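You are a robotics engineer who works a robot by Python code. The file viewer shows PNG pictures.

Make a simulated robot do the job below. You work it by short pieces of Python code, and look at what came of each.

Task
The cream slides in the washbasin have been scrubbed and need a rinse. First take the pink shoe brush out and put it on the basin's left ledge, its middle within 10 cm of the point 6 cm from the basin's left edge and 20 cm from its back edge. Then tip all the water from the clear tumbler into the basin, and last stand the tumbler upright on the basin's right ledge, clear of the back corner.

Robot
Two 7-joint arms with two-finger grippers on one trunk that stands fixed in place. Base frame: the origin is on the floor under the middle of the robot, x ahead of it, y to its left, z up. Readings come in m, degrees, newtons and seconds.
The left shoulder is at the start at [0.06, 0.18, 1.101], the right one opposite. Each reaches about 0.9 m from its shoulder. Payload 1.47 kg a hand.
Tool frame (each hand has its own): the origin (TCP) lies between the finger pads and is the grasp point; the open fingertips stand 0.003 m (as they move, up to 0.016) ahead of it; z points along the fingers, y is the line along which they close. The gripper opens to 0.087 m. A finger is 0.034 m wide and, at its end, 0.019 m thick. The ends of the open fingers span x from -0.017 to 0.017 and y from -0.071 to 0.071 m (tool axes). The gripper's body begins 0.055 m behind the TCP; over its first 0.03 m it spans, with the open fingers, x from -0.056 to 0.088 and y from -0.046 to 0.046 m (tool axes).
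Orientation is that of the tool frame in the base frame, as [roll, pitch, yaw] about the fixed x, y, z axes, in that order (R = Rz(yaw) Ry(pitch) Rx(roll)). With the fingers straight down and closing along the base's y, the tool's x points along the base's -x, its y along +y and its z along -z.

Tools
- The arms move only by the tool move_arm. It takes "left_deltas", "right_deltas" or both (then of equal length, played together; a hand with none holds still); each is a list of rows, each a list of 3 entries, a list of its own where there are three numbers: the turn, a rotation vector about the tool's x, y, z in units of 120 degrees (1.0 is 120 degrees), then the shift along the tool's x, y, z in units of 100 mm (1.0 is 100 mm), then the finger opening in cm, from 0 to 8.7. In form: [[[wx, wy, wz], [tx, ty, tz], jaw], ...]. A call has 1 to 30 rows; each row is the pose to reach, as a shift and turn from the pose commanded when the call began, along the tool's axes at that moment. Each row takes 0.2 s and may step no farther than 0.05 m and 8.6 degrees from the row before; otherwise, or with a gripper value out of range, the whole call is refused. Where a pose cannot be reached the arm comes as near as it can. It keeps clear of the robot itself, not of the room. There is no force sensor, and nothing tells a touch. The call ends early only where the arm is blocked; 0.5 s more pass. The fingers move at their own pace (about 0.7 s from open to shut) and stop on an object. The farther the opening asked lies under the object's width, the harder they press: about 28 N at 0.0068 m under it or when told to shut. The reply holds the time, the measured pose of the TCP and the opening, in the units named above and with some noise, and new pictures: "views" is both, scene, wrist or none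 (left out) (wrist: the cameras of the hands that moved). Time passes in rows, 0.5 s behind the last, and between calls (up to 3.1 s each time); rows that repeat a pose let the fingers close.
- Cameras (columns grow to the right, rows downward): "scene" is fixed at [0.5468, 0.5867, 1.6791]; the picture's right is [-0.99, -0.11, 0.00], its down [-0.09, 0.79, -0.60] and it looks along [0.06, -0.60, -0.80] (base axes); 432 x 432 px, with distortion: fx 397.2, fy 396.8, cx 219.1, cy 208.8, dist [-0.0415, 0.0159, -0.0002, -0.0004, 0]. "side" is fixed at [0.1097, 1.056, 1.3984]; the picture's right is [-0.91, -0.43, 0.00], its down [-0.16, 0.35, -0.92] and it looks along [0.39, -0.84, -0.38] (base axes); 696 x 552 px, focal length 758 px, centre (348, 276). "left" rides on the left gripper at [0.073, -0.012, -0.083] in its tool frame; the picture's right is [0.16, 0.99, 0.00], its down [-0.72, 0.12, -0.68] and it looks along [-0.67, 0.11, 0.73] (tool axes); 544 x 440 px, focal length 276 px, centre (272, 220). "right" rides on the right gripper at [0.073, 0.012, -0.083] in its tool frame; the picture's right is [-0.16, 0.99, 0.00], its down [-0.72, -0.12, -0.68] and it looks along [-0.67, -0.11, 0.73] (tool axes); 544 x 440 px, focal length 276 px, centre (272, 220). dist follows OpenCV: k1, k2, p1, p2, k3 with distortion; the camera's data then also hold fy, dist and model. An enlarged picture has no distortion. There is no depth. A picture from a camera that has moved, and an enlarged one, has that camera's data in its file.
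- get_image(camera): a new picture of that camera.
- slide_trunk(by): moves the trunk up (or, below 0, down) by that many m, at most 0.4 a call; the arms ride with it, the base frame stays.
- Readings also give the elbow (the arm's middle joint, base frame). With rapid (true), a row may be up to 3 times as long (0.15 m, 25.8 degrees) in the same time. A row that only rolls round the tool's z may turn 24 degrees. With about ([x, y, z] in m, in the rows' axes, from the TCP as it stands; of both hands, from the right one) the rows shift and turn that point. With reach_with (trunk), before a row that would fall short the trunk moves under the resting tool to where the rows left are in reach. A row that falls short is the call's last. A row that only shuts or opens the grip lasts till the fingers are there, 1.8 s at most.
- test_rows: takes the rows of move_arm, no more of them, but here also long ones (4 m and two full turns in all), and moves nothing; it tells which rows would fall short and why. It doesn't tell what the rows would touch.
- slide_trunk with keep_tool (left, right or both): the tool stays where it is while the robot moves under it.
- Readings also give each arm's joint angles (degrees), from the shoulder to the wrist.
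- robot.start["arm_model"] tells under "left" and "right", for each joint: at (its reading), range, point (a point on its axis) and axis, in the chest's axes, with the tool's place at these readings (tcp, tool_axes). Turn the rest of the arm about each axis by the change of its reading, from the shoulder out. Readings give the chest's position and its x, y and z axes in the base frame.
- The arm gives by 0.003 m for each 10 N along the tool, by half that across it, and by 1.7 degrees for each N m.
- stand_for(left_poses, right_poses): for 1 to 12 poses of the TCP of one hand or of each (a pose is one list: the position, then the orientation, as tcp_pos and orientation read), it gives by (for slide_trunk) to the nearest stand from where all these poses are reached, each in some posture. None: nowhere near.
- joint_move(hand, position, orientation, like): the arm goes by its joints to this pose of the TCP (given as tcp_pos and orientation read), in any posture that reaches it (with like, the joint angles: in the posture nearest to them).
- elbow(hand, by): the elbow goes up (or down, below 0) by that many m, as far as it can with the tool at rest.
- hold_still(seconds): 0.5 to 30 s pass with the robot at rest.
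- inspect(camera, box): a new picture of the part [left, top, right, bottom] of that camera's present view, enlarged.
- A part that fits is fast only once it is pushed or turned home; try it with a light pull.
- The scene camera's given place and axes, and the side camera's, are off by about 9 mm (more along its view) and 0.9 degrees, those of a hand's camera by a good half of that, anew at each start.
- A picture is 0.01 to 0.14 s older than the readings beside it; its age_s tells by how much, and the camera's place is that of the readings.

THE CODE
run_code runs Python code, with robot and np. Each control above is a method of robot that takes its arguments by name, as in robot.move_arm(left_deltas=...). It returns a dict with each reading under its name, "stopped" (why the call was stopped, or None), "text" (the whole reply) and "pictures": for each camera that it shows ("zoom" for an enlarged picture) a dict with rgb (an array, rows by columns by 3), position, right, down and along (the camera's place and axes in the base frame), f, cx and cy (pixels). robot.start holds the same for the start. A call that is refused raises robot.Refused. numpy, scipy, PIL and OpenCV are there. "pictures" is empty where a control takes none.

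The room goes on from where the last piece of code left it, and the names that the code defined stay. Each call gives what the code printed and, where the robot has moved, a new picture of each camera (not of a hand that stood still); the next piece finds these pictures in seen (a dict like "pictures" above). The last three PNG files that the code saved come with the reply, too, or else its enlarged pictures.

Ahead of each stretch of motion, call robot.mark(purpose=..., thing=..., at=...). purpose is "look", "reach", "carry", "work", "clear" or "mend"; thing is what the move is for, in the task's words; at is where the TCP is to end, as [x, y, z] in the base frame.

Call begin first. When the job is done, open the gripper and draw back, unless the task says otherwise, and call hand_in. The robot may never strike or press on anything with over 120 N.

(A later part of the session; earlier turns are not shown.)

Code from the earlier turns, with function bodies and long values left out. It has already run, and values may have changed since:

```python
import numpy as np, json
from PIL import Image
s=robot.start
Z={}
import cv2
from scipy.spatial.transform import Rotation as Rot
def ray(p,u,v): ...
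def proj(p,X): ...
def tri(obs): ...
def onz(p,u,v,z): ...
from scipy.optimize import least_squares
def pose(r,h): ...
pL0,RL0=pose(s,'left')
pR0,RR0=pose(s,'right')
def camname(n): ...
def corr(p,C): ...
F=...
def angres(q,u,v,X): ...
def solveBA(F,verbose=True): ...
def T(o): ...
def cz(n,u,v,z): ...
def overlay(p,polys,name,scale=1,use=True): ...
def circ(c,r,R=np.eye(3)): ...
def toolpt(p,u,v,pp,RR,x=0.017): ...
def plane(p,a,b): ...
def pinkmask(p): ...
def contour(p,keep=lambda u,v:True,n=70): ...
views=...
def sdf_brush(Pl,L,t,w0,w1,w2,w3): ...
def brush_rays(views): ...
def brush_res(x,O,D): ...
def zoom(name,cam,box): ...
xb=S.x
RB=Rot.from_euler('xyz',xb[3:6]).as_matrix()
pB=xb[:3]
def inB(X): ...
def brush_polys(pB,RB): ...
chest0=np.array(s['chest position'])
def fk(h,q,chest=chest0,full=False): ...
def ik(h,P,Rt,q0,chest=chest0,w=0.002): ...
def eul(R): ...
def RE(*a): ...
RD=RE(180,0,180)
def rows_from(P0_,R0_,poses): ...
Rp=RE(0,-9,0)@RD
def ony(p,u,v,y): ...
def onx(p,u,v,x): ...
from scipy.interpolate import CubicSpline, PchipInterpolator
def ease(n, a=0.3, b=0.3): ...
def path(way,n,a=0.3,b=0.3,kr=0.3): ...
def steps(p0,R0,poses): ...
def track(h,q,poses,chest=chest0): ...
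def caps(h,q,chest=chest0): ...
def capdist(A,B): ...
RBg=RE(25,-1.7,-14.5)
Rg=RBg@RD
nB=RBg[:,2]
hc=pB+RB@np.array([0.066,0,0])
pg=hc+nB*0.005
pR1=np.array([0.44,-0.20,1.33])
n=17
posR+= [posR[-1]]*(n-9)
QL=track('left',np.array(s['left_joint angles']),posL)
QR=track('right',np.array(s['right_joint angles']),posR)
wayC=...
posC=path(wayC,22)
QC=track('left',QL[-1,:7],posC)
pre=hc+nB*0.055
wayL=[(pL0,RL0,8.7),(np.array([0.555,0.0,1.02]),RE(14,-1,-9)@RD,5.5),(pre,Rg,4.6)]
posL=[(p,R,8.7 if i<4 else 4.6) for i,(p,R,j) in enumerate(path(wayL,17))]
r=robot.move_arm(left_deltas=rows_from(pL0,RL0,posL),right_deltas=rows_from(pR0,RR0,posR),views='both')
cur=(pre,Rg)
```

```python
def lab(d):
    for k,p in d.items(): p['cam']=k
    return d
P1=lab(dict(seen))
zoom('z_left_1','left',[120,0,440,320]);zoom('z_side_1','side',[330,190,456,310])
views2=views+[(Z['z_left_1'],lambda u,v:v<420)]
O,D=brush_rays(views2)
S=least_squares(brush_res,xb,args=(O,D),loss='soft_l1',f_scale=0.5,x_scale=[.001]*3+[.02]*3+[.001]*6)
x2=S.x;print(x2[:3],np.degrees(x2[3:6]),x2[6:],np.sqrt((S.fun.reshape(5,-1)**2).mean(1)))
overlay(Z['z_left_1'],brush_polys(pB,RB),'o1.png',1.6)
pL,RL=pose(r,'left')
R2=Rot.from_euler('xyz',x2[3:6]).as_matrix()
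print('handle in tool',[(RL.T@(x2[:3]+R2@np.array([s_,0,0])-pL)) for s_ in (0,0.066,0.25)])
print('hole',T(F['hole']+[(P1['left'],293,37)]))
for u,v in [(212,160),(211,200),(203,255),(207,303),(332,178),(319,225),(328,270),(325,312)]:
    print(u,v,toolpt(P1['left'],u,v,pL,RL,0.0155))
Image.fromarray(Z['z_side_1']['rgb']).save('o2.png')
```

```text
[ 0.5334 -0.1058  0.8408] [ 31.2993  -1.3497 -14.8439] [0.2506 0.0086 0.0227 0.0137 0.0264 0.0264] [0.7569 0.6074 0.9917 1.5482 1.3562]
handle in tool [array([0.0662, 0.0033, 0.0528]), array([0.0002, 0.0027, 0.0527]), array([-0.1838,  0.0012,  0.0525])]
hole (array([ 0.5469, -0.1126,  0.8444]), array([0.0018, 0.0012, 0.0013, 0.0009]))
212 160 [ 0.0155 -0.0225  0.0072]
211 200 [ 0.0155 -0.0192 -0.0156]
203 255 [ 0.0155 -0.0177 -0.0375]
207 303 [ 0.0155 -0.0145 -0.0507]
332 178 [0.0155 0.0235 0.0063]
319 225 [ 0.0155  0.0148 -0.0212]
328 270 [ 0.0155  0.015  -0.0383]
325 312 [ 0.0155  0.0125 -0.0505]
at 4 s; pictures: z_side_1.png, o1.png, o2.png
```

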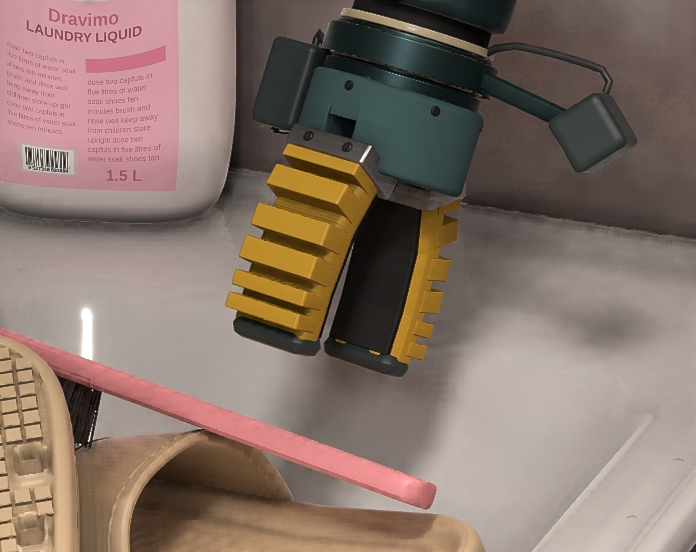

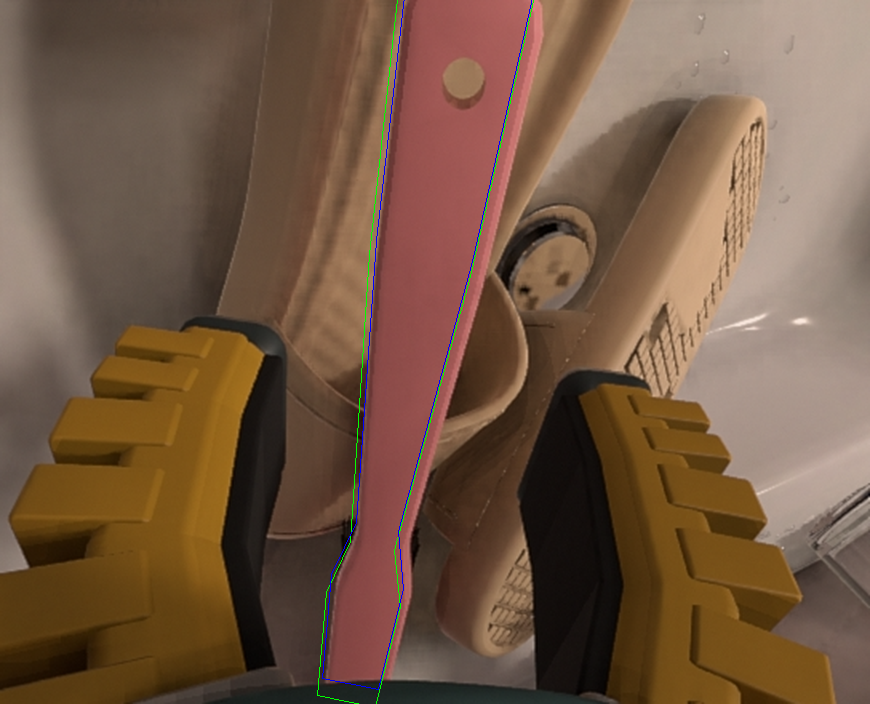

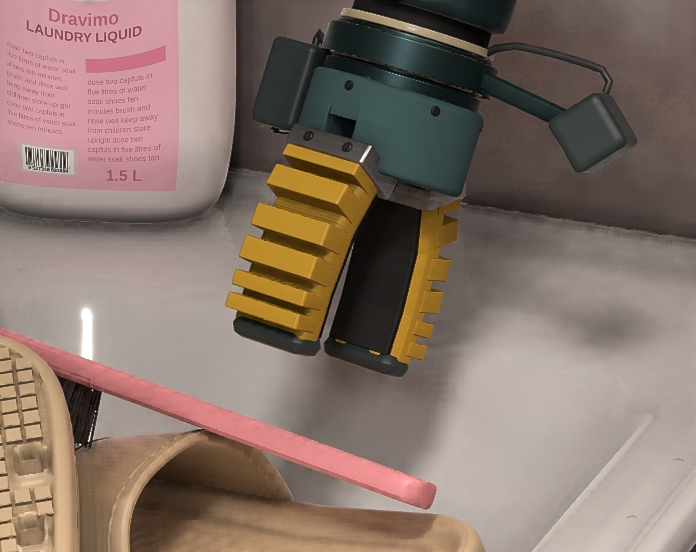

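```python
def go(poses,views='both',**k):
    global cur,r
    r=robot.move_arm(left_deltas=rows_from(cur[0],cur[1],poses),views=views,**k)
    print(r['text']);
    if r['stopped']: print('STOPPED',r['stopped'])
    cur=(np.array(poses[-1][0]),poses[-1][1]);print('aim',cur[0],eul(cur[1]));return r
pg=pre+Rg@np.array([-0.003,0.0027,0.0527-0.006])
pos=path([(pre,Rg,4.6),(pg,Rg,4.6)],4,0.4,0.5)
pos+=[(pg,Rg,0)]
robot.mark(purpose='reach',thing='pink shoe brush',at=pg.tolist())
r=go(pos)
zoom('z_side_2','side',[310,215,436,335])
```

```text
time_s: 5.9
left_tcp_pos: [0.6006, -0.1269, 0.8509]
left_orientation: [155.2, 1.9, 165.7]
left_gripper_width: 0.0139
left_joint angles: [-34.1, 79.9, -2.1, 59.2, -41.9, 67.7, 43.8]
left_elbow: [0.365, -0.0019, 1.1953]
right_tcp_pos: [0.4391, -0.1995, 1.3293]
right_orientation: [179.9, 0.0, 180.0]
right_gripper_width: 0.0867
right_joint angles: [-10.3, 4.4, 8.6, 84.7, -19.7, 97.3, 17.5]
right_elbow: [0.1227, -0.2894, 1.4424]
left joints allow a turn about the tool's z of: [220.0, -170.0]
trunk travel left (down, up): [-0.1, 0.13]
chest position: [0.03, 0.0012, 1.1002]
chest axes: [[1.0, 0.0, 0.0002], [0.0, 1.0, 0.0], [-0.0002, 0.0, 1.0]]
aim [ 0.5994 -0.1258  0.8497] [155.    1.7 165.5]
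at 6 s; pictures: scene, left, side, z_side_2.png
```

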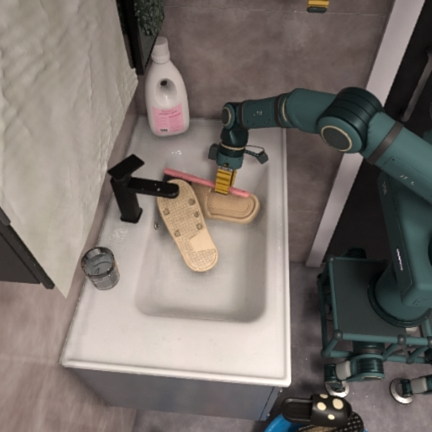

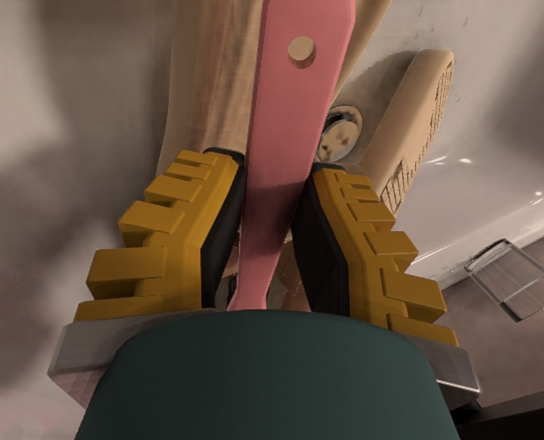

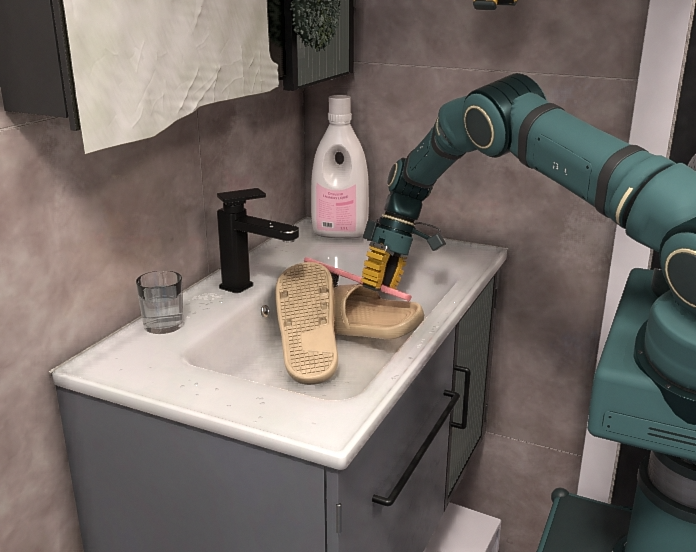

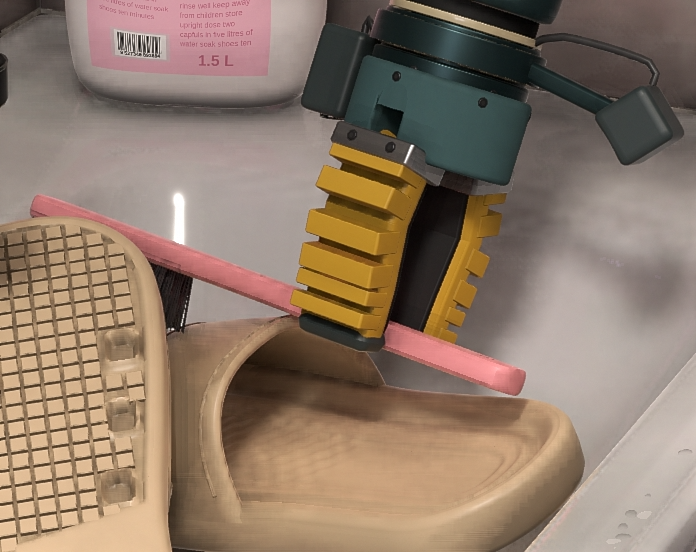

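```python
Rp=RE(0,-9.2,0)@RD
over=np.array([0.628,0.317,0.888])
wayC=[(pg,Rg,0),(pg+nB*0.035+[-0.004,0,0],Rg,0),(np.array([0.545,-0.115,0.917]),RE(15,-2,-11)@RD,0),(np.array([0.497,0.02,0.925]),RE(2,-1,-3)@RD,0),(np.array([0.535,0.21,0.925]),RE(0,-5,0)@RD,0),(np.array([0.605,0.305,0.912]),RE(0,-8.5,0)@RD,0),(over,Rp,0)]
posC=path(wayC,24,0.3,0.25)
print(steps(pg,Rg,posC))
for p,R,j in posC: print(p,'head',p+R@np.array([-0.182,0,0.006]),'bristle',p+R@np.array([-0.14,0,0.037]))
t=robot.test_rows(left_deltas=rows_from(pg,Rg,posC))['text'];print(t)
if t.startswith('every'):
    robot.mark(purpose='carry',thing='pink shoe brush',at=[0.628,0.317,0.864])
    r=go(posC)
```

```text
(np.float64(0.0343), np.float64(5.09))
[ 0.5991 -0.128   0.853 ] head [ 0.776  -0.1711  0.853 ] bristle [ 0.7395 -0.1481  0.8237]
[ 0.5975 -0.1337  0.8626] head [ 0.7744 -0.1768  0.8626] bristle [ 0.7378 -0.1538  0.8332]
[ 0.593  -0.1393  0.8765] head [ 0.7699 -0.1824  0.8764] bristle [ 0.7334 -0.1594  0.8471]
[ 0.5828 -0.1378  0.8921] head [ 0.7599 -0.18    0.8922] bristle [ 0.7231 -0.1578  0.8626]
[ 0.5613 -0.1273  0.909 ] head [ 0.7395 -0.165   0.9095] bristle [ 0.7017 -0.1462  0.8788]
[ 0.5422 -0.1118  0.9176] head [ 0.7215 -0.1441  0.9182] bristle [ 0.6827 -0.129   0.8867]
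[ 0.5277 -0.0896  0.9206] head [ 0.7078 -0.1163  0.9205] bristle [ 0.6682 -0.1044  0.8887]
[ 0.5143 -0.0604  0.9228] head [ 0.6952 -0.0812  0.9216] bristle [ 0.6548 -0.0725  0.8897]
[ 0.5038 -0.0278  0.9242] head [ 0.6853 -0.0432  0.9219] bristle [ 0.6442 -0.0373  0.8901]
[0.4978 0.0048 0.9249] head [ 0.6796 -0.0061  0.922 ] bristle [ 0.6383 -0.0023  0.8903]
[0.4973 0.035  0.925 ] head [0.6792 0.027  0.9225] bristle [0.6379 0.0298 0.8908]
[0.4999 0.0656 0.925 ] head [0.6819 0.0599 0.9238] bristle [0.6408 0.062  0.8917]
[0.5046 0.0968 0.925 ] head [0.6866 0.093  0.9257] bristle [0.6458 0.0944 0.8932]
[0.511 0.128 0.925] head [0.6931 0.1256 0.928 ] bristle [0.6527 0.1265 0.8949]
[0.5188 0.1585 0.925 ] head [0.7008 0.1573 0.9305] bristle [0.6609 0.1577 0.8969]
[0.5276 0.1878 0.925 ] head [0.7095 0.1874 0.933 ] bristle [0.67   0.1875 0.8988]
[0.537  0.2154 0.925 ] head [0.7188 0.2155 0.9353] bristle [0.6798 0.2154 0.9007]
[0.5515 0.2436 0.9237] head [0.7331 0.2438 0.9369] bristle [0.6946 0.2437 0.9016]
[0.5705 0.2706 0.9208] head [0.7519 0.2708 0.9371] bristle [0.714  0.2707 0.9012]
[0.5898 0.2921 0.9166] head [0.7709 0.2921 0.9356] bristle [0.7335 0.2921 0.8991]
[0.6057 0.3055 0.9117] head [0.7866 0.3055 0.9328] bristle [0.7496 0.3055 0.8959]
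[0.6177 0.3126 0.901 ] head [0.7984 0.3126 0.9233] bristle [0.7617 0.3126 0.8862]
[0.6254 0.316  0.8913] head [0.806  0.316  0.9142] bristle [0.7695 0.316  0.877 ]
[0.628 0.317 0.888] head [0.8086 0.317  0.9112] bristle [0.7721 0.317  0.8739]
every row is in reach
time_s: 11.0
left_tcp_pos: [0.6275, 0.3171, 0.8867]
left_orientation: [180.0, 9.0, 179.9]
left_gripper_width: 0.0139
left_joint angles: [17.7, 45.6, 5.1, 88.0, -35.1, 37.4, 10.3]
left_elbow: [0.3358, 0.3359, 1.2863]
right_tcp_pos: [0.4395, -0.1994, 1.3292]
right_orientation: [179.9, 0.0, 180.0]
right_gripper_width: 0.0867
right_joint angles: [-10.3, 4.4, 8.6, 84.7, -19.7, 97.3, 17.5]
right_elbow: [0.1227, -0.2894, 1.4424]
left joints allow a turn about the tool's z of: [200.0, -230.0]
trunk travel left (down, up): [-0.1, 0.13]
chest position: [0.0303, 0.0013, 1.1003]
chest axes: [[1.0, 0.0, -0.0001], [0.0, 1.0, -0.0001], [0.0001, 0.0001, 1.0]]
aim [0.628 0.317 0.888] [180.    9.2 180. ]
at 11 s; pictures: scene, left, side
```

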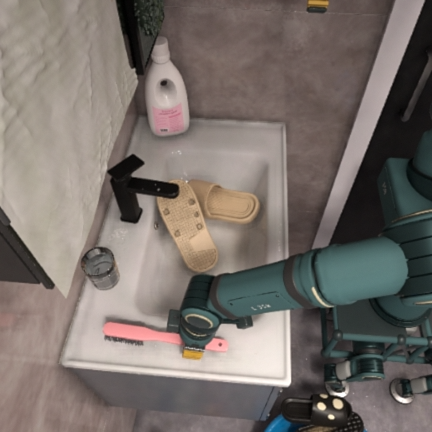

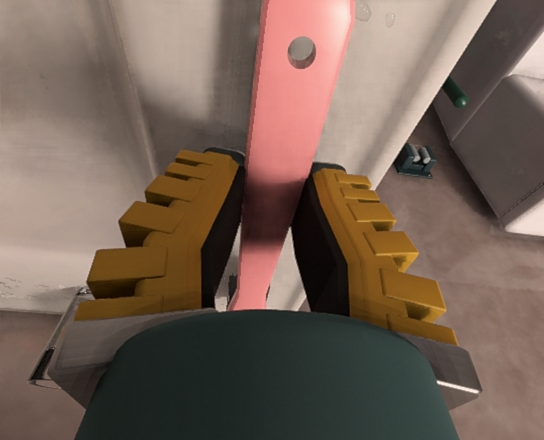

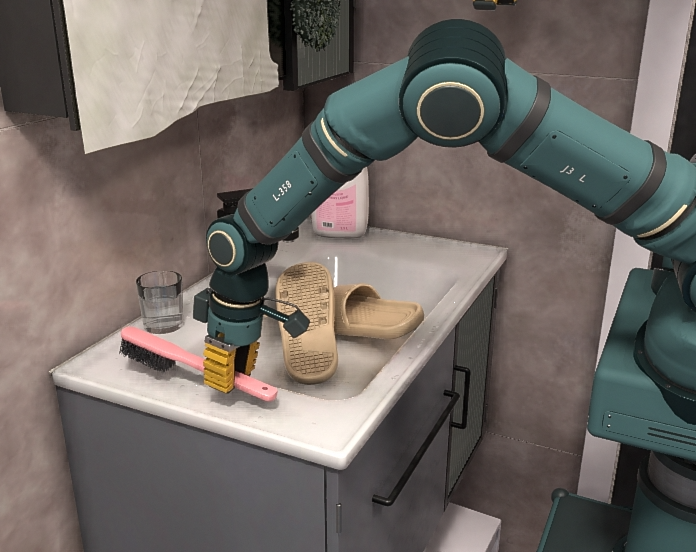

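```python
P3=lab(dict(seen))
zoom('z_side_3','side',[110,300,290,420]);zoom('z_scene_3','scene',[95,270,240,400])
pL,RL=pose(r,'left')
for nme,(u,v) in {'hole':(301,52)}.items():
    pass
Rb=RL@RD.T; pb=pL+RL@np.array([0.069,0,0.006])
pol=brush_polys(pb,Rb)+[([pb+Rb@np.array([0.165,0.012,-0.0305]),pb+Rb@np.array([0.245,0.012,-0.0305])],'yellow')]
overlay(Z['z_side_3'],pol,'o1.png',1.6)
print(pb,pb+Rb@np.array([0.165,0.0,-0.0305]))
print('ledge drops',T([(Z['z_side_L'],446,329),(Z['z_scene_L'],284,305)]),T([(Z['z_side_L'],362,274),(Z['z_scene_L'],217,269)]))
```

```text
[0.5603 0.3172 0.87  ] [0.728  0.3169 0.8657]
ledge drops (array([0.571 , 0.3381, 0.8418]), array([0.0007, 0.0007])) (array([0.6623, 0.3017, 0.8416]), array([0.0011, 0.0011]))
at 11 s; pictures: z_side_3.png, z_scene_3.png, o1.png
```

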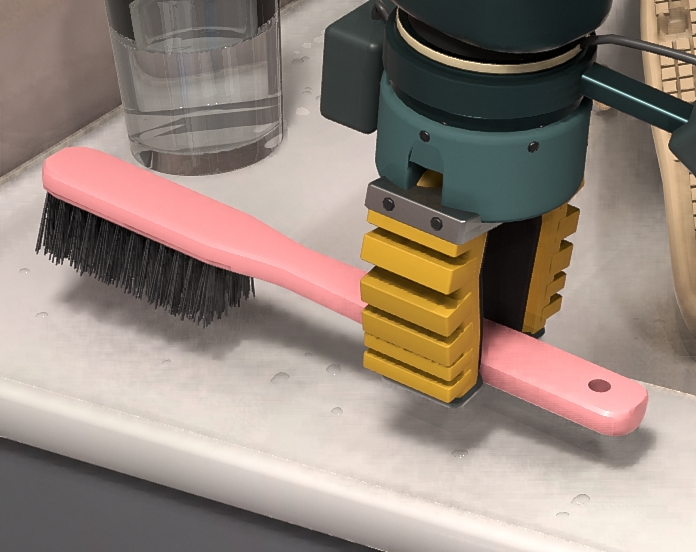

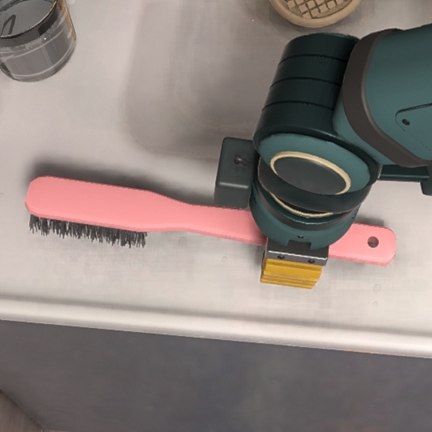

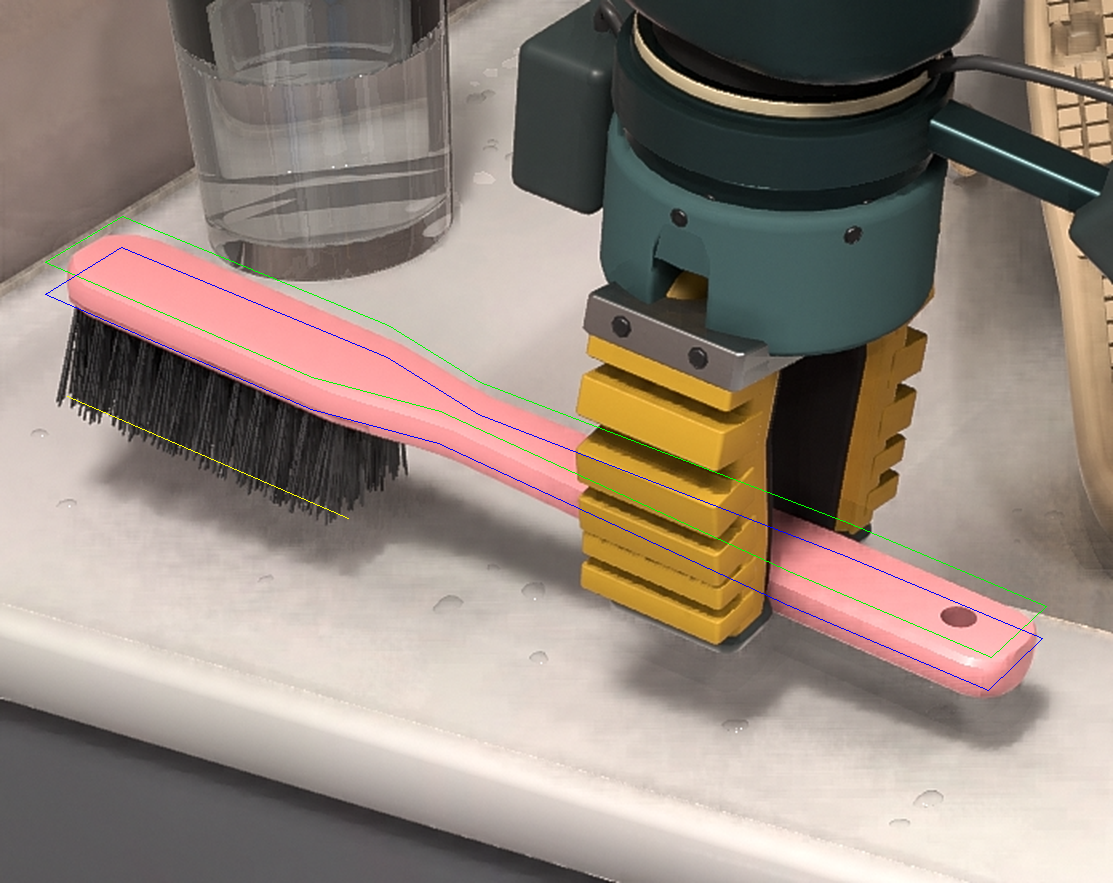

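```python
down=np.array([0.628,0.317,0.867])
pos=path([(over,Rp,0),(down,Rp,0)],4,0.4,0.6)+[(down,Rp,0),(down,Rp,5.0)]
robot.mark(purpose='carry',thing='pink shoe brush',at=down.tolist())
r=go(pos)
zoom('z_side_4','side',[110,300,290,420])
```

```text
time_s: 12.6
left_tcp_pos: [0.6284, 0.3159, 0.8666]
left_orientation: [180.0, 9.0, 179.9]
left_gripper_width: 0.0521
left_joint angles: [17.8, 47.7, 4.2, 87.6, -35.7, 35.4, 10.8]
left_elbow: [0.3411, 0.3361, 1.2772]
right_tcp_pos: [0.4393, -0.1995, 1.3293]
right_orientation: [179.9, 0.0, 180.0]
right_gripper_width: 0.0867
right_joint angles: [-10.3, 4.4, 8.6, 84.7, -19.7, 97.3, 17.5]
right_elbow: [0.1227, -0.2894, 1.4424]
left joints allow a turn about the tool's z of: [200.0, -230.0]
trunk travel left (down, up): [-0.1, 0.13]
chest position: [0.0301, 0.0012, 1.1003]
chest axes: [[1.0, 0.0, 0.0001], [0.0, 1.0, 0.0], [-0.0001, 0.0, 1.0]]
aim [0.628 0.317 0.867] [180.    9.2 180. ]
at 13 s; pictures: scene, left, side, z_side_4.png
```

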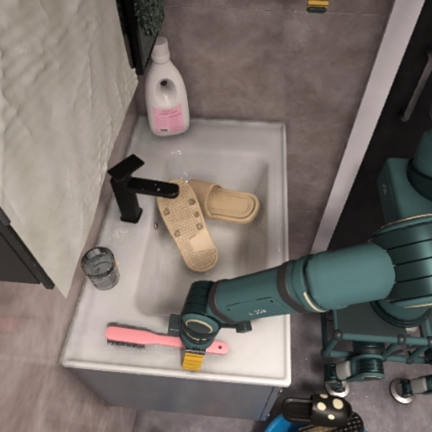

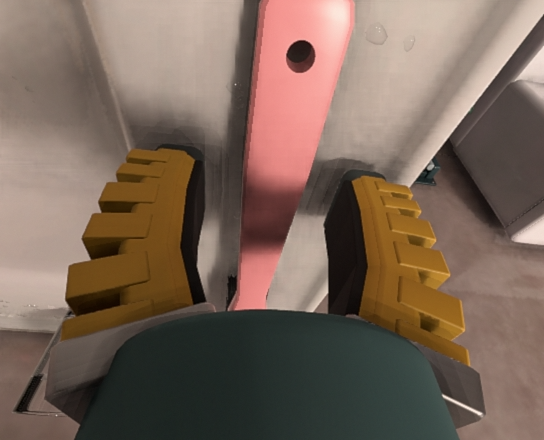

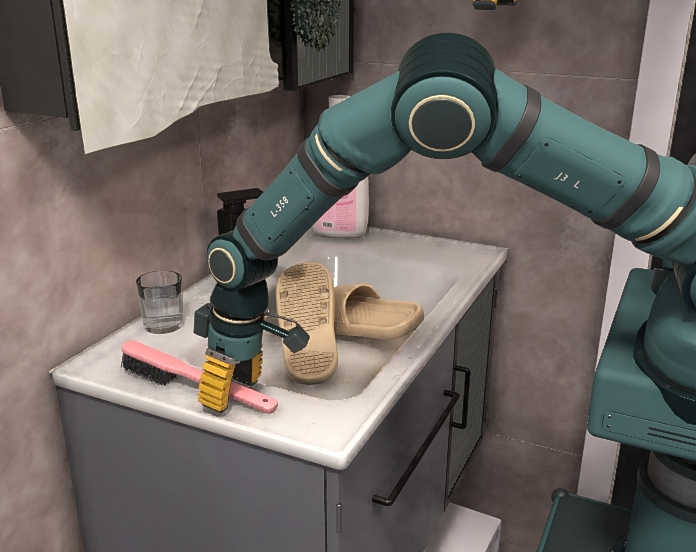

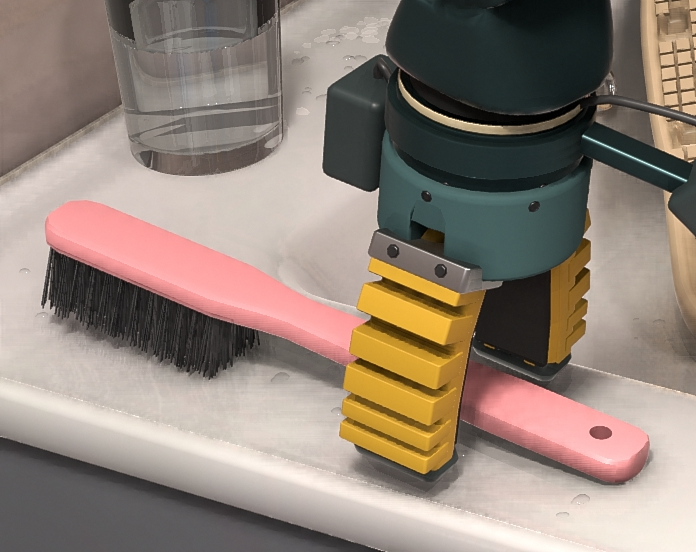

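```python
def Rside(yaw,beta=14,tilt=0):
    # fingers forward, pitched down by beta, camera on top; tilt turns about the level forward axis (mouth to the right)
    R0=np.array([[0,0,1],[0,-1,0],[1,0,0]],float)
    return RE(0,0,yaw)@RE(tilt,0,0)@RE(0,beta,0)@R0
qn=np.array(r['left_joint angles'])
G3=np.array([0.8531,0.1775,0.893])
for yaw in (5,0,-5,-10,-15):
    Rt=Rside(yaw)
    for q0 in ([5,60,0,60,0,-30,160],[5,60,0,60,40,-30,120],[5,60,0,60,150,30,10]):
        q,e=ik('left',G3,Rt,np.array(q0,float));print(yaw,q.round(0),round(e,2),fk('left',q,full=True)[2][3])
for yaw in (-35,-45,-55):
    q,e=ik('left',np.array([0.58,-0.326,0.893]),Rside(yaw),np.array([-30,60,0,70,0,-30,160.]));print('place',yaw,q.round(0),round(e,2),fk('left',q,full=True)[2][3])
zoom('z_scene_ledgeR','scene',[160,105,300,245]);zoom('z_side_ledgeR','side',[340,215,520,345])
```

```text
5 [  2.  73.  -2.  66.  10. -38. 155.] 0.0 [0.4188 0.2196 1.1615]
5 [ 10.  74.  12.  66.   8. -39. 143.] 0.0 [0.4158 0.2539 1.1458]
5 [  34.  117.  104.   64.  163.   38. -121.] 19.52 [0.3529 0.2715 0.9   ]
0 [  5.  72.  -0.  66.  -0. -35. 160.] 0.0 [0.417  0.2348 1.1605]
0 [ 13.  73.  16.  66.  -0. -35. 144.] 0.0 [0.4118 0.2739 1.14  ]
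0 [  37.  111.   93.   64.  163.   32. -110.] 31.87 [0.3544 0.2995 0.9176]
-5 [  8.  72.   3.  66. -11. -33. 164.] 0.0 [0.4147 0.2514 1.1569]
-5 [ 18.  74.  22.  66. -10. -31. 144.] 0.0 [0.4066 0.2951 1.1297]
-5 [  8.  72.   0.  65. 163.  33.  -8.] 12.6 [0.4151 0.2508 1.1554]
-10 [ 11.  72.   6.  65. -22. -31. 169.] 0.0 [0.4119 0.268  1.151 ]
-10 [ 23.  76.  30.  65. -19. -26. 142.] 0.0 [0.3991 0.3184 1.1114]
-10 [  4.  72.  -6.  65. 158.  33.   1.] 0.0 [0.4164 0.2371 1.1623]
-15 [ 17.  73.  15.  64. -36. -26. 171.] 0.0 [0.4062 0.2946 1.1357]
-15 [ 32.  82.  48.  64. -23. -17. 127.] 0.0 [0.3846 0.3472 1.068 ]
-15 [  7.  72.  -3.  64. 145.  32.   7.] 0.0 [0.4146 0.2528 1.1561]
place -35 [-40.  80.   2.  85.  14. -51. 156.] 0.0 [ 0.3398 -0.0301  1.206 ]
place -45 [-35.  79.   4.  86.  -2. -47. 161.] 0.0 [ 0.3586 -0.0035  1.2042]
place -55 [-29.  78.   7.  85. -20. -42. 166.] 0.0 [0.3777 0.0261 1.1956]
at 13 s; pictures: z_scene_ledgeR.png, z_side_ledgeR.png
```

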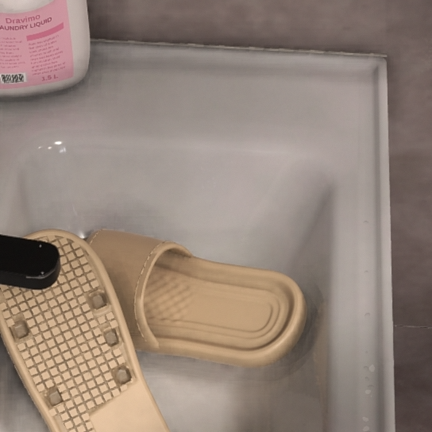

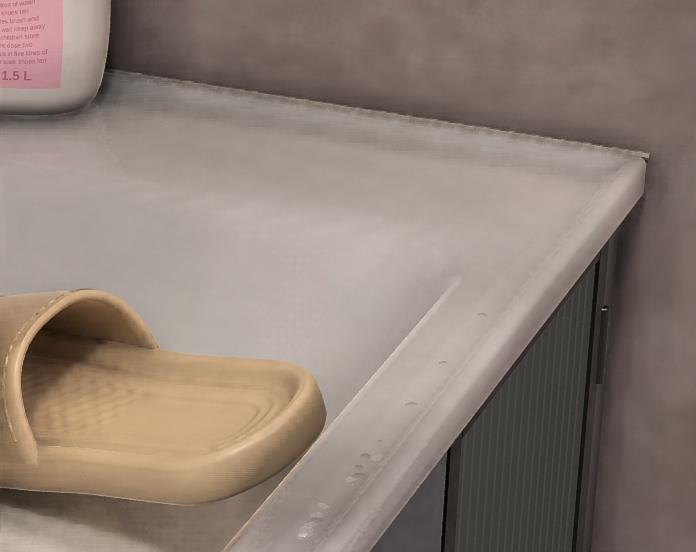

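```python
a=Z['z_scene_ledgeR']['rgb'].astype(np.float32).mean(2);a=cv2.GaussianBlur(a,(0,0),1.5)
b=np.clip((a-115)*5,0,255).astype(np.uint8)
pp=dict(Z['z_scene_ledgeR']);pp['rgb']=np.dstack([b]*3)
overlay(pp,[([[0.43,y,0.842],[0.8,y,0.842]],c) for y,c in ((-0.26,'red'),(-0.28,'yellow'),(-0.30,'lime'),(-0.36,'cyan'),(-0.38,'blue'))]+[(circ([0.58,-0.328,0.842],0.0315),'magenta')],'o1.png',2)
print([cz('z_scene_ledgeR',u,v,0.842)[1] for u,v in [(200,147),(200,70)]],[cz('z_scene_ledgeR',u,v,0.85)[1] for u,v in [(200,46),(380,56)]])
print('drops',T([(Z['z_side_ledgeR'],411,403),(Z['z_scene_ledgeR'],366,285)]))
qn=np.array(r['left_joint angles'])
def tri_pts(poses,lab=''):
    for p,R,j in poses:
        low=min((p+R@np.array(v))[2] for v in [(0.017,.071,0),(-.017,.071,0),(0.017,-.071,0),(-.017,-.071,0),(0.1,0,-0.083),(0.075,0,-0.06),(-0.056,0,-0.055)])
        print(p,eul(R).round(0),round(low,3))
Rt=Rside(0)
preG=G3-np.array([0.085,0,-0.012])
p_up=down+Rp@np.array([0,0,-0.045])
q_a,_=ik('left',down,Rp,qn);q_b,_=ik('left',p_up,Rp,q_a);q_d,_=ik('left',preG,Rt,np.array([12,62,14,85,0,-42,146.]))
print(q_a,q_b,q_d)
```

```text
[np.float64(-0.25791822882190496), np.float64(-0.3674892764858517)] [np.float64(-0.3947594665119064), np.float64(-0.39407729690355264)]
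drops (array([ 0.4567, -0.1055,  0.8287]), array([0.0068, 0.0068]))
[ 17.692   47.4166   4.1961  88.0916 -35.7113  35.1242  11.0124] [ 17.3122  42.0154   5.5192  90.3592 -34.3888  38.5749  10.2382] [ 14.8318  62.3484  13.4612  91.6644  -0.9796 -49.7579 147.612 ]
at 13 s; pictures: o1.png
```

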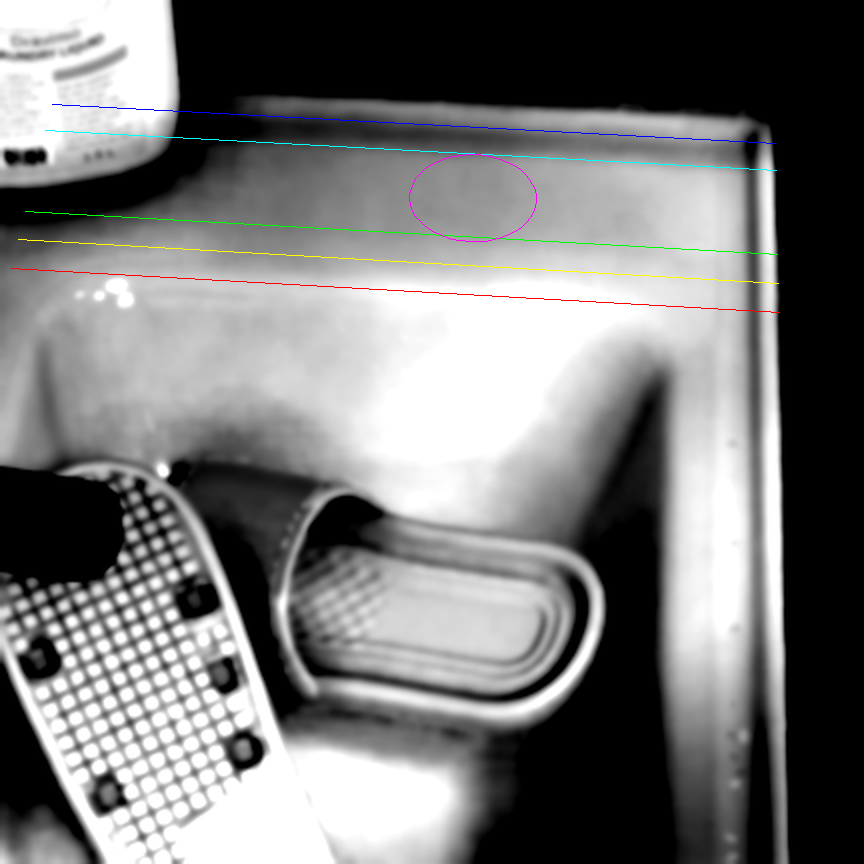

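```python
def sm(x): x=np.clip(x,0,1);return x*x*(3-2*x)
def lin(x,a=0.2):
    # smooth ramp 0..1 with short blends
    t=np.linspace(0,1,1001);v=np.minimum(1,np.minimum(t,1-t)/a);S_=np.cumsum(v);S_=(S_-S_[0])/(S_[-1]-S_[0]);return np.interp(np.clip(x,0,1),t,S_)
n=32
tt=np.arange(1,n+1)/n
kt=[0,0.13,0.3,0.55,0.8,1.0]
kp=np.array([down,[0.621,0.316,0.915],[0.635,0.285,0.968],[0.70,0.222,0.975],[0.745,0.185,0.935],preG])
Pp=CubicSpline(kt,kp,bc_type='clamped')(tt)
w=lin((tt-0.09)/0.91,0.12)
qs=q_b[None]+(q_d-q_b)[None]*w[:,None]
posT=[(p,fk('left',q)[1],5.0 if i<5 else 8.7) for i,(p,q) in enumerate(zip(Pp,qs))]
print(steps(down,Rp,posT));
Q=track('left',q_a,posT)
for (p,R,j),q in zip(posT,Q):
    low=min((p+R@np.array(v))[2] for v in [(0.017,.071,0),(-.017,.071,0),(0.017,-.071,0),(-.017,-.071,0),(0.1,0,-0.083),(0.075,0,-0.06),(-0.056,0,-0.055)])
    print(p,R[:,2].round(2),R[:,0].round(2),round(low,3),q.round(0))
print(robot.test_rows(left_deltas=rows_from(down,Rp,posT[:30]))['text'])
```

```text
(np.float64(0.0159), np.float64(7.35))
[0.6272 0.3173 0.8713] [ 0.16  0.   -0.99] [-0.99  0.   -0.16] 0.869 [ 18.  47.   4.  88. -36.  35.  11.   0.]
[0.6252 0.3176 0.8821] [ 0.16  0.   -0.99] [-0.99  0.   -0.16] 0.879 [ 18.  45.   5.  89. -35.  36.  11.   0.]
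[0.623  0.3175 0.8968] [ 0.16 -0.   -0.99] [-0.99 -0.   -0.16] 0.894 [ 18.  44.   5.  90. -35.  37.  10.   0.]
[0.6212 0.3163 0.9126] [ 0.17 -0.01 -0.99] [-0.99 -0.02 -0.17] 0.909 [ 17.  42.   6.  91. -34.  38.  11.   0.]
[0.6206 0.3135 0.9268] [ 0.19 -0.02 -0.98] [-0.98 -0.07 -0.19] 0.921 [ 17.  40.   6.  92. -33.  38.  13.   0.]
[0.6214 0.3092 0.939 ] [ 0.22 -0.05 -0.97] [-0.97 -0.15 -0.22] 0.93 [ 17.  38.   6.  93. -31.  36.  16.   0.]
[0.6235 0.3036 0.9492] [ 0.27 -0.08 -0.96] [-0.94 -0.25 -0.24] 0.935 [ 18.  37.   7.  94. -28.  33.  20.   0.]
[0.6269 0.297  0.9577] [ 0.31 -0.11 -0.94] [-0.9  -0.36 -0.26] 0.939 [ 18.  35.   7.  96. -25.  30.  24.   0.]
[0.6316 0.2896 0.9646] [ 0.36 -0.13 -0.92] [-0.85 -0.46 -0.26] 0.94 [ 18.  35.   7.  97. -22.  28.  28.   0.]
[0.6375 0.2818 0.97  ] [ 0.4  -0.16 -0.9 ] [-0.79 -0.56 -0.25] 0.941 [ 17.  34.   7.  97. -20.  25.  32.   0.]
[0.6445 0.2738 0.9742] [ 0.44 -0.18 -0.88] [-0.73 -0.65 -0.23] 0.941 [ 17.  34.   7.  98. -17.  22.  36.   0.]
[0.6523 0.2656 0.9772] [ 0.48 -0.2  -0.85] [-0.65 -0.73 -0.2 ] 0.939 [ 17.  34.   7.  98. -14.  18.  40.   0.]
[0.6607 0.2574 0.979 ] [ 0.52 -0.22 -0.82] [-0.58 -0.8  -0.15] 0.938 [ 17.  35.   8.  98. -10.  15.  44.   0.]
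[0.6695 0.2492 0.9798] [ 0.56 -0.23 -0.79] [-0.49 -0.86 -0.1 ] 0.936 [17. 36.  8. 98. -7. 12. 47.  0.]
[0.6784 0.2412 0.9796] [ 0.6  -0.24 -0.76] [-0.41 -0.91 -0.03] 0.933 [17. 37.  9. 98. -4.  9. 51.  0.]
[0.6871 0.2335 0.9785] [ 0.64 -0.25 -0.73] [-0.32 -0.95  0.04] 0.929 [18. 38. 10. 98. -1.  5. 54.  0.]
[0.6953 0.2262 0.9765] [ 0.67 -0.25 -0.7 ] [-0.24 -0.96  0.12] 0.924 [18. 39. 12. 98.  3.  1. 57.  0.]
[0.703  0.2193 0.9738] [ 0.71 -0.25 -0.66] [-0.16 -0.97  0.2 ] 0.919 [20. 41. 15. 99.  5. -2. 60.  0.]
[0.7098 0.2131 0.9705] [ 0.74 -0.25 -0.63] [-0.08 -0.95  0.29] 0.914 [22. 42. 18. 99.  8. -6. 63.  0.]
[0.716  0.2073 0.9664] [ 0.77 -0.24 -0.59] [-0.   -0.93  0.38] 0.909 [ 24.  44.  21.  99.   9. -11.  66.   0.]
[0.7217 0.2021 0.9619] [ 0.8  -0.23 -0.55] [ 0.06 -0.88  0.46] 0.905 [ 26.  47.  25.  99.  10. -15.  69.   0.]
[0.727  0.1975 0.9568] [ 0.83 -0.22 -0.52] [ 0.13 -0.83  0.55] 0.901 [ 28.  49.  29.  99.  10. -19.  73.   0.]
[0.7321 0.1933 0.9512] [ 0.85 -0.2  -0.48] [ 0.18 -0.75  0.63] 0.897 [ 31.  52.  32.  99.  10. -23.  77.   0.]
[0.737  0.1897 0.9452] [ 0.88 -0.18 -0.45] [ 0.22 -0.67  0.71] 0.894 [ 33.  55.  36.  98.  10. -28.  81.   0.]
[0.742  0.1866 0.9389] [ 0.9  -0.16 -0.41] [ 0.25 -0.58  0.78] 0.892 [ 34.  59.  39.  98.   8. -32.  85.   0.]
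[0.747  0.184  0.9323] [ 0.92 -0.14 -0.38] [ 0.27 -0.48  0.83] 0.89 [ 36.  62.  42.  97.   7. -35.  89.   0.]
[0.7522 0.1819 0.9257] [ 0.93 -0.11 -0.34] [ 0.28 -0.37  0.88] 0.888 [ 37.  66.  45.  96.   5. -39.  93.   0.]
[0.7571 0.1802 0.9193] [ 0.95 -0.08 -0.31] [ 0.28 -0.26  0.92] 0.885 [ 38.  70.  48.  95.   3. -42.  97.   0.]
[0.7614 0.179  0.9136] [ 0.96 -0.05 -0.28] [ 0.27 -0.15  0.95] 0.876 [ 39.  73.  50.  94.   1. -45. 101.   0.]
[0.7649 0.1781 0.9091] [ 0.97 -0.02 -0.26] [ 0.26 -0.06  0.96] 0.869 [ 40.  76.  52.  93.  -1. -47. 104.   0.]
[0.7673 0.1777 0.9061] [ 0.97 -0.01 -0.25] [ 0.25 -0.02  0.97] 0.865 [ 40.  78.  53.  92.  -2. -48. 106.   0.]
[0.7681 0.1775 0.905 ] [ 0.97 -0.   -0.24] [ 0.24 -0.    0.97] 0.864 [ 40.  78.  53.  92.  -2. -49. 107.   0.]
every row is in reach
at 13 s; pictures: scene, side
```

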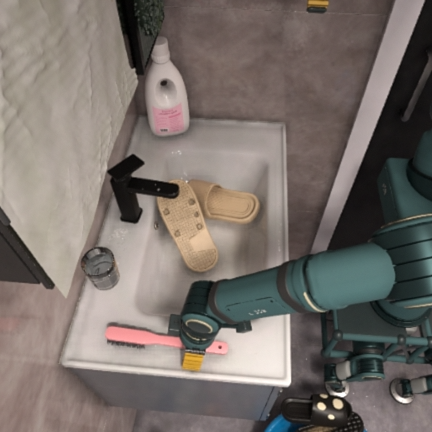

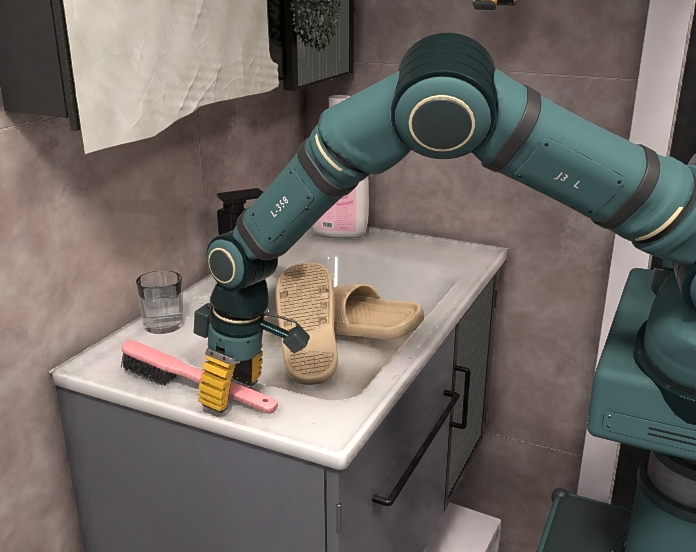

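```python
n=30
tt=np.arange(1,n+1)/n
Pp=CubicSpline(kt,kp,bc_type='clamped')(tt)
w=lin((tt-0.09)/0.91,0.12)
qs=q_b[None]+(q_d-q_b)[None]*w[:,None]
posT=[(p,fk('left',q)[1],5.0 if i<5 else 8.7) for i,(p,q) in enumerate(zip(Pp,qs))]
posT[-1]=(preG,Rt,8.7)
print(steps(down,Rp,posT))
t=robot.test_rows(left_deltas=rows_from(down,Rp,posT))['text'];print(t)
if t.startswith('every'):
    robot.mark(purpose='reach',thing='clear tumbler',at=[0.857,0.1775,0.892])
    r=go(posT)
```

```text
(np.float64(0.0167), np.float64(7.83))
left hand would fall short: row 30 (row 30: joint 5 at its end (1 is at the shoulder); short by 0.001 m and 15.0 degrees; another posture of the arm reaches the last pose; with reach_with the robot looks for a place from which the rows are in reach)
at 13 s; pictures: scene, side
```

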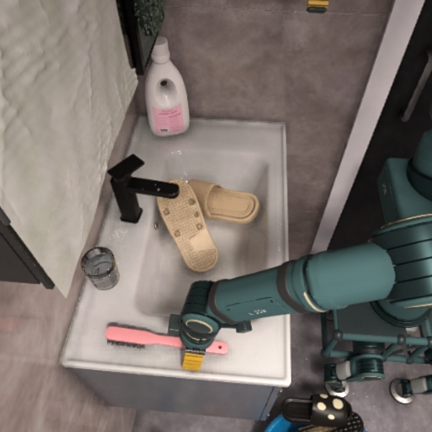

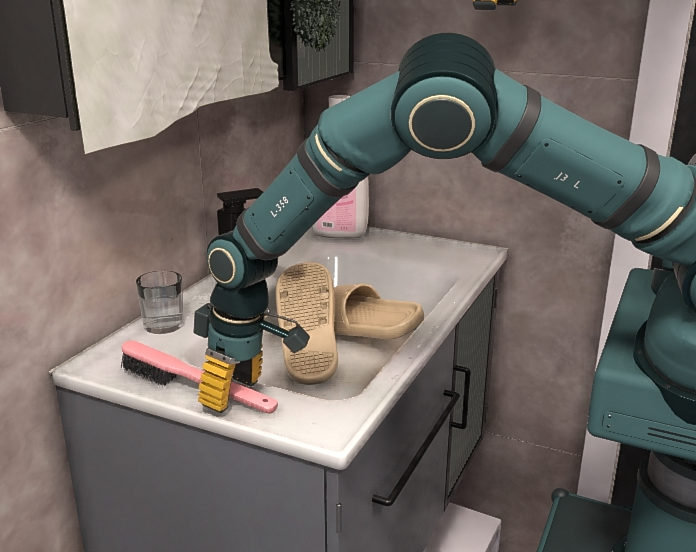

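```python
for h_up,preG_ in ((0.075,np.array([0.768,0.1775,0.912])),):
    p_up=np.array([0.622,0.305,0.867+h_up])
    q_b,_=ik('left',p_up,Rp,q_a)
    for like in ([12,62,14,85,0,-42,146.],[8,60,5,90,0,-48,156.]):
        q_d,_=ik('left',preG_,Rt,np.array(like));print(q_b.round(0),q_d.round(0))
        for w_ in np.linspace(0,1,11):
            p,R=fk('left',q_b+(q_d-q_b)*w_)
            V=np.array([p+R@np.array(v) for v in [(0.017,.071,0),(-.017,.071,0),(0.017,-.071,0),(-.017,-.071,0),(0.1,0,-0.083),(0.075,0,-0.06),(-0.056,0,-0.055)]])
            print(round(w_,1),p,'lowest',V[V[:,2].argmin()],'xmax',V[:,0].max().round(3))
```

```text
[ 16.  39.   6.  91. -33.  42.  11.] [ 15.  61.  14.  92.  -0. -49. 147.]
0.0 [0.622 0.305 0.942] lowest [0.6052 0.234  0.9393] xmax 0.668
0.1 [0.6468 0.2766 0.9294] lowest [0.6143 0.3402 0.9144] xmax 0.684
0.2 [0.6701 0.2503 0.9206] lowest [0.6251 0.3006 0.8928] xmax 0.715
0.3 [0.6916 0.2271 0.9151] lowest [0.6386 0.2589 0.8762] xmax 0.745
0.4 [0.7111 0.2076 0.9122] lowest [0.6553 0.2172 0.8661] xmax 0.767
0.5 [0.7283 0.1923 0.9112] lowest [0.6823 0.2112 0.8577] xmax 0.781
0.6 [0.7428 0.1813 0.9114] lowest [0.6975 0.1767 0.8544] xmax 0.789
0.7 [0.7544 0.1746 0.9121] lowest [0.7148 0.147  0.8574] xmax 0.794
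0.8 [0.7627 0.1721 0.9127] lowest [0.7329 0.1244 0.8662] xmax 0.793
0.9 [0.7673 0.1733 0.9128] lowest [0.6996 0.1947 0.8793] xmax 0.785
1.0 [0.768  0.1775 0.912 ] lowest [0.7011 0.1775 0.871 ] xmax 0.772
[ 16.  39.   6.  91. -33.  42.  11.] [  8.  61.   4.  92.  -0. -49. 156.]
0.0 [0.622 0.305 0.942] lowest [0.6052 0.234  0.9393] xmax 0.668
0.1 [0.6466 0.2784 0.9296] lowest [0.6131 0.3416 0.9151] xmax 0.684
0.2 [0.6697 0.2539 0.9206] lowest [0.6232 0.3033 0.8936] xmax 0.716
0.3 [0.6911 0.2321 0.9146] lowest [0.6365 0.2625 0.8768] xmax 0.746
0.4 [0.7105 0.2137 0.911 ] lowest [0.6536 0.2216 0.866 ] xmax 0.767
0.5 [0.7276 0.1988 0.9093] lowest [0.6797 0.2164 0.857 ] xmax 0.781
0.6 [0.7421 0.1878 0.9089] lowest [0.6956 0.1818 0.8529] xmax 0.789
0.7 [0.7537 0.1804 0.9093] lowest [0.7138 0.1517 0.8554] xmax 0.794
0.8 [0.7621 0.1765 0.9101] lowest [0.7326 0.1282 0.8641] xmax 0.792
0.9 [0.7669 0.1757 0.9111] lowest [0.7501 0.1129 0.8779] xmax 0.784
1.0 [0.768  0.1775 0.912 ] lowest [0.7011 0.1775 0.871 ] xmax 0.772
at 13 s; pictures: none, as the robot has not moved
```

```python
p_up=np.array([0.632,0.278,0.962])
preG=np.array([0.770,0.1775,0.918])
q_d,_=ik('left',preG,Rt,np.array([12,62,14,85,0,-42,146.]))
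R_up=fk('left',q_b+(q_d-q_b)*0.08)[1]
posU=[(p,R,5.0 if i<3 else 8.7) for i,(p,R,j) in enumerate(path([(down,Rp,5),(np.array([0.621,0.315,0.912]),Rp,5),(p_up,R_up,8.7)],7,0.4,0.3))]
print(steps(down,Rp,posU))
q_u=track('left',q_a,posU)[-1,:7]
ok=True
for w_ in np.linspace(0,1,11):
    p,R=fk('left',q_u+(q_d-q_u)*w_)
    V=np.array([p+R@np.array(v) for v in [(0.017,.071,0),(-.017,.071,0),(0.017,-.071,0),(-.017,-.071,0),(0.1,0,-0.083),(0.075,0,-0.06),(-0.056,0,-0.055)]])
    print(round(w_,1),p,'lowest',V[V[:,2].argmin()],'xmax',V[:,0].max().round(3),'ymin',V[:,1].min().round(3))
    ok&=V[:,2].min()>0.86 and V[:,0].max()<0.803
t=robot.test_rows(left_deltas=rows_from(down,Rp,posU))['text'];print(t,ok)
if ok and t.startswith('every'):
    robot.mark(purpose='clear',thing='pink shoe brush',at=p_up.tolist())
    r=go(posU,views='none')
    robot.mark(purpose='reach',thing='clear tumbler',at=[0.857,0.1775,0.892])
    r=robot.joint_move(hand='left',position=preG.tolist(),orientation=eul(Rt).tolist(),like=q_d.tolist())
    print(r['text']);cur=(preG,Rt)
```

```text
(np.float64(0.0204), np.float64(5.42))
0.0 [0.632 0.278 0.962] lowest [0.6024 0.3436 0.9496] xmax 0.671 ymin 0.205
0.1 [0.6556 0.2541 0.951 ] lowest [0.6137 0.3088 0.9267] xmax 0.697 ymin 0.184
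0.2 [0.6776 0.2324 0.9427] lowest [0.627  0.2716 0.9076] xmax 0.728 ymin 0.17
0.3 [0.6978 0.2136 0.9368] lowest [0.6427 0.2335 0.8934] xmax 0.753 ymin 0.149
0.4 [0.7161 0.198  0.9328] lowest [0.6721 0.2288 0.8833] xmax 0.771 ymin 0.125
0.5 [0.7321 0.186  0.93  ] lowest [0.6859 0.1959 0.8744] xmax 0.783 ymin 0.112
0.6 [0.7457 0.1776 0.9279] lowest [0.7017 0.1658 0.8709] xmax 0.79 ymin 0.109
0.7 [0.7566 0.1728 0.926 ] lowest [0.7189 0.1402 0.8727] xmax 0.794 ymin 0.115
0.8 [0.7645 0.1715 0.924 ] lowest [0.7364 0.1212 0.8791] xmax 0.793 ymin 0.103
0.9 [0.769  0.1732 0.9214] lowest [0.7012 0.193  0.8871] xmax 0.785 ymin 0.101
1.0 [0.77   0.1775 0.918 ] lowest [0.7031 0.1775 0.877 ] xmax 0.774 ymin 0.106
every row is in reach True
time_s: 14.4
left_tcp_pos: [0.6332, 0.2783, 0.96]
left_orientation: [-173.1, 13.5, -167.3]
left_gripper_width: 0.0869
left_joint angles: [13.6, 37.3, 5.7, 92.8, -28.5, 35.9, 20.9]
left_elbow: [0.3038, 0.324, 1.3341]
right_tcp_pos: [0.4392, -0.1993, 1.3293]
right_orientation: [179.9, 0.0, 180.0]
right_gripper_width: 0.0867
right_joint angles: [-10.3, 4.4, 8.6, 84.7, -19.7, 97.3, 17.5]
right_elbow: [0.1227, -0.2894, 1.4424]
left joints allow a turn about the tool's z of: [220.0, -220.0]
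trunk travel left (down, up): [-0.1, 0.13]
chest position: [0.0301, 0.0013, 1.1003]
chest axes: [[1.0, 0.0, 0.0001], [0.0, 1.0, -0.0001], [-0.0001, 0.0001, 1.0]]
aim [0.632 0.278 0.962] [-172.9536   13.4289 -167.316 ]
time_s: 17.7
left_tcp_pos: [0.7699, 0.1778, 0.9175]
left_orientation: [179.6, -75.9, 0.6]
left_gripper_width: 0.0869
left_joint angles: [16.9, 61.4, 17.0, 92.1, 0.2, -48.8, 144.1]
left_elbow: [0.3856, 0.3083, 1.2044]
right_tcp_pos: [0.4393, -0.1994, 1.3293]
right_orientation: [179.9, 0.0, 180.0]
right_gripper_width: 0.0867
right_joint angles: [-10.3, 4.4, 8.6, 84.6, -19.7, 97.3, 17.5]
right_elbow: [0.1227, -0.2894, 1.4424]
trunk travel left (down, up): [-0.1, 0.13]
chest position: [0.0302, 0.0012, 1.0999]
chest axes: [[1.0, 0.0, 0.0001], [0.0, 1.0, 0.0], [-0.0001, 0.0, 1.0]]
at 18 s; pictures: scene, left, side
```

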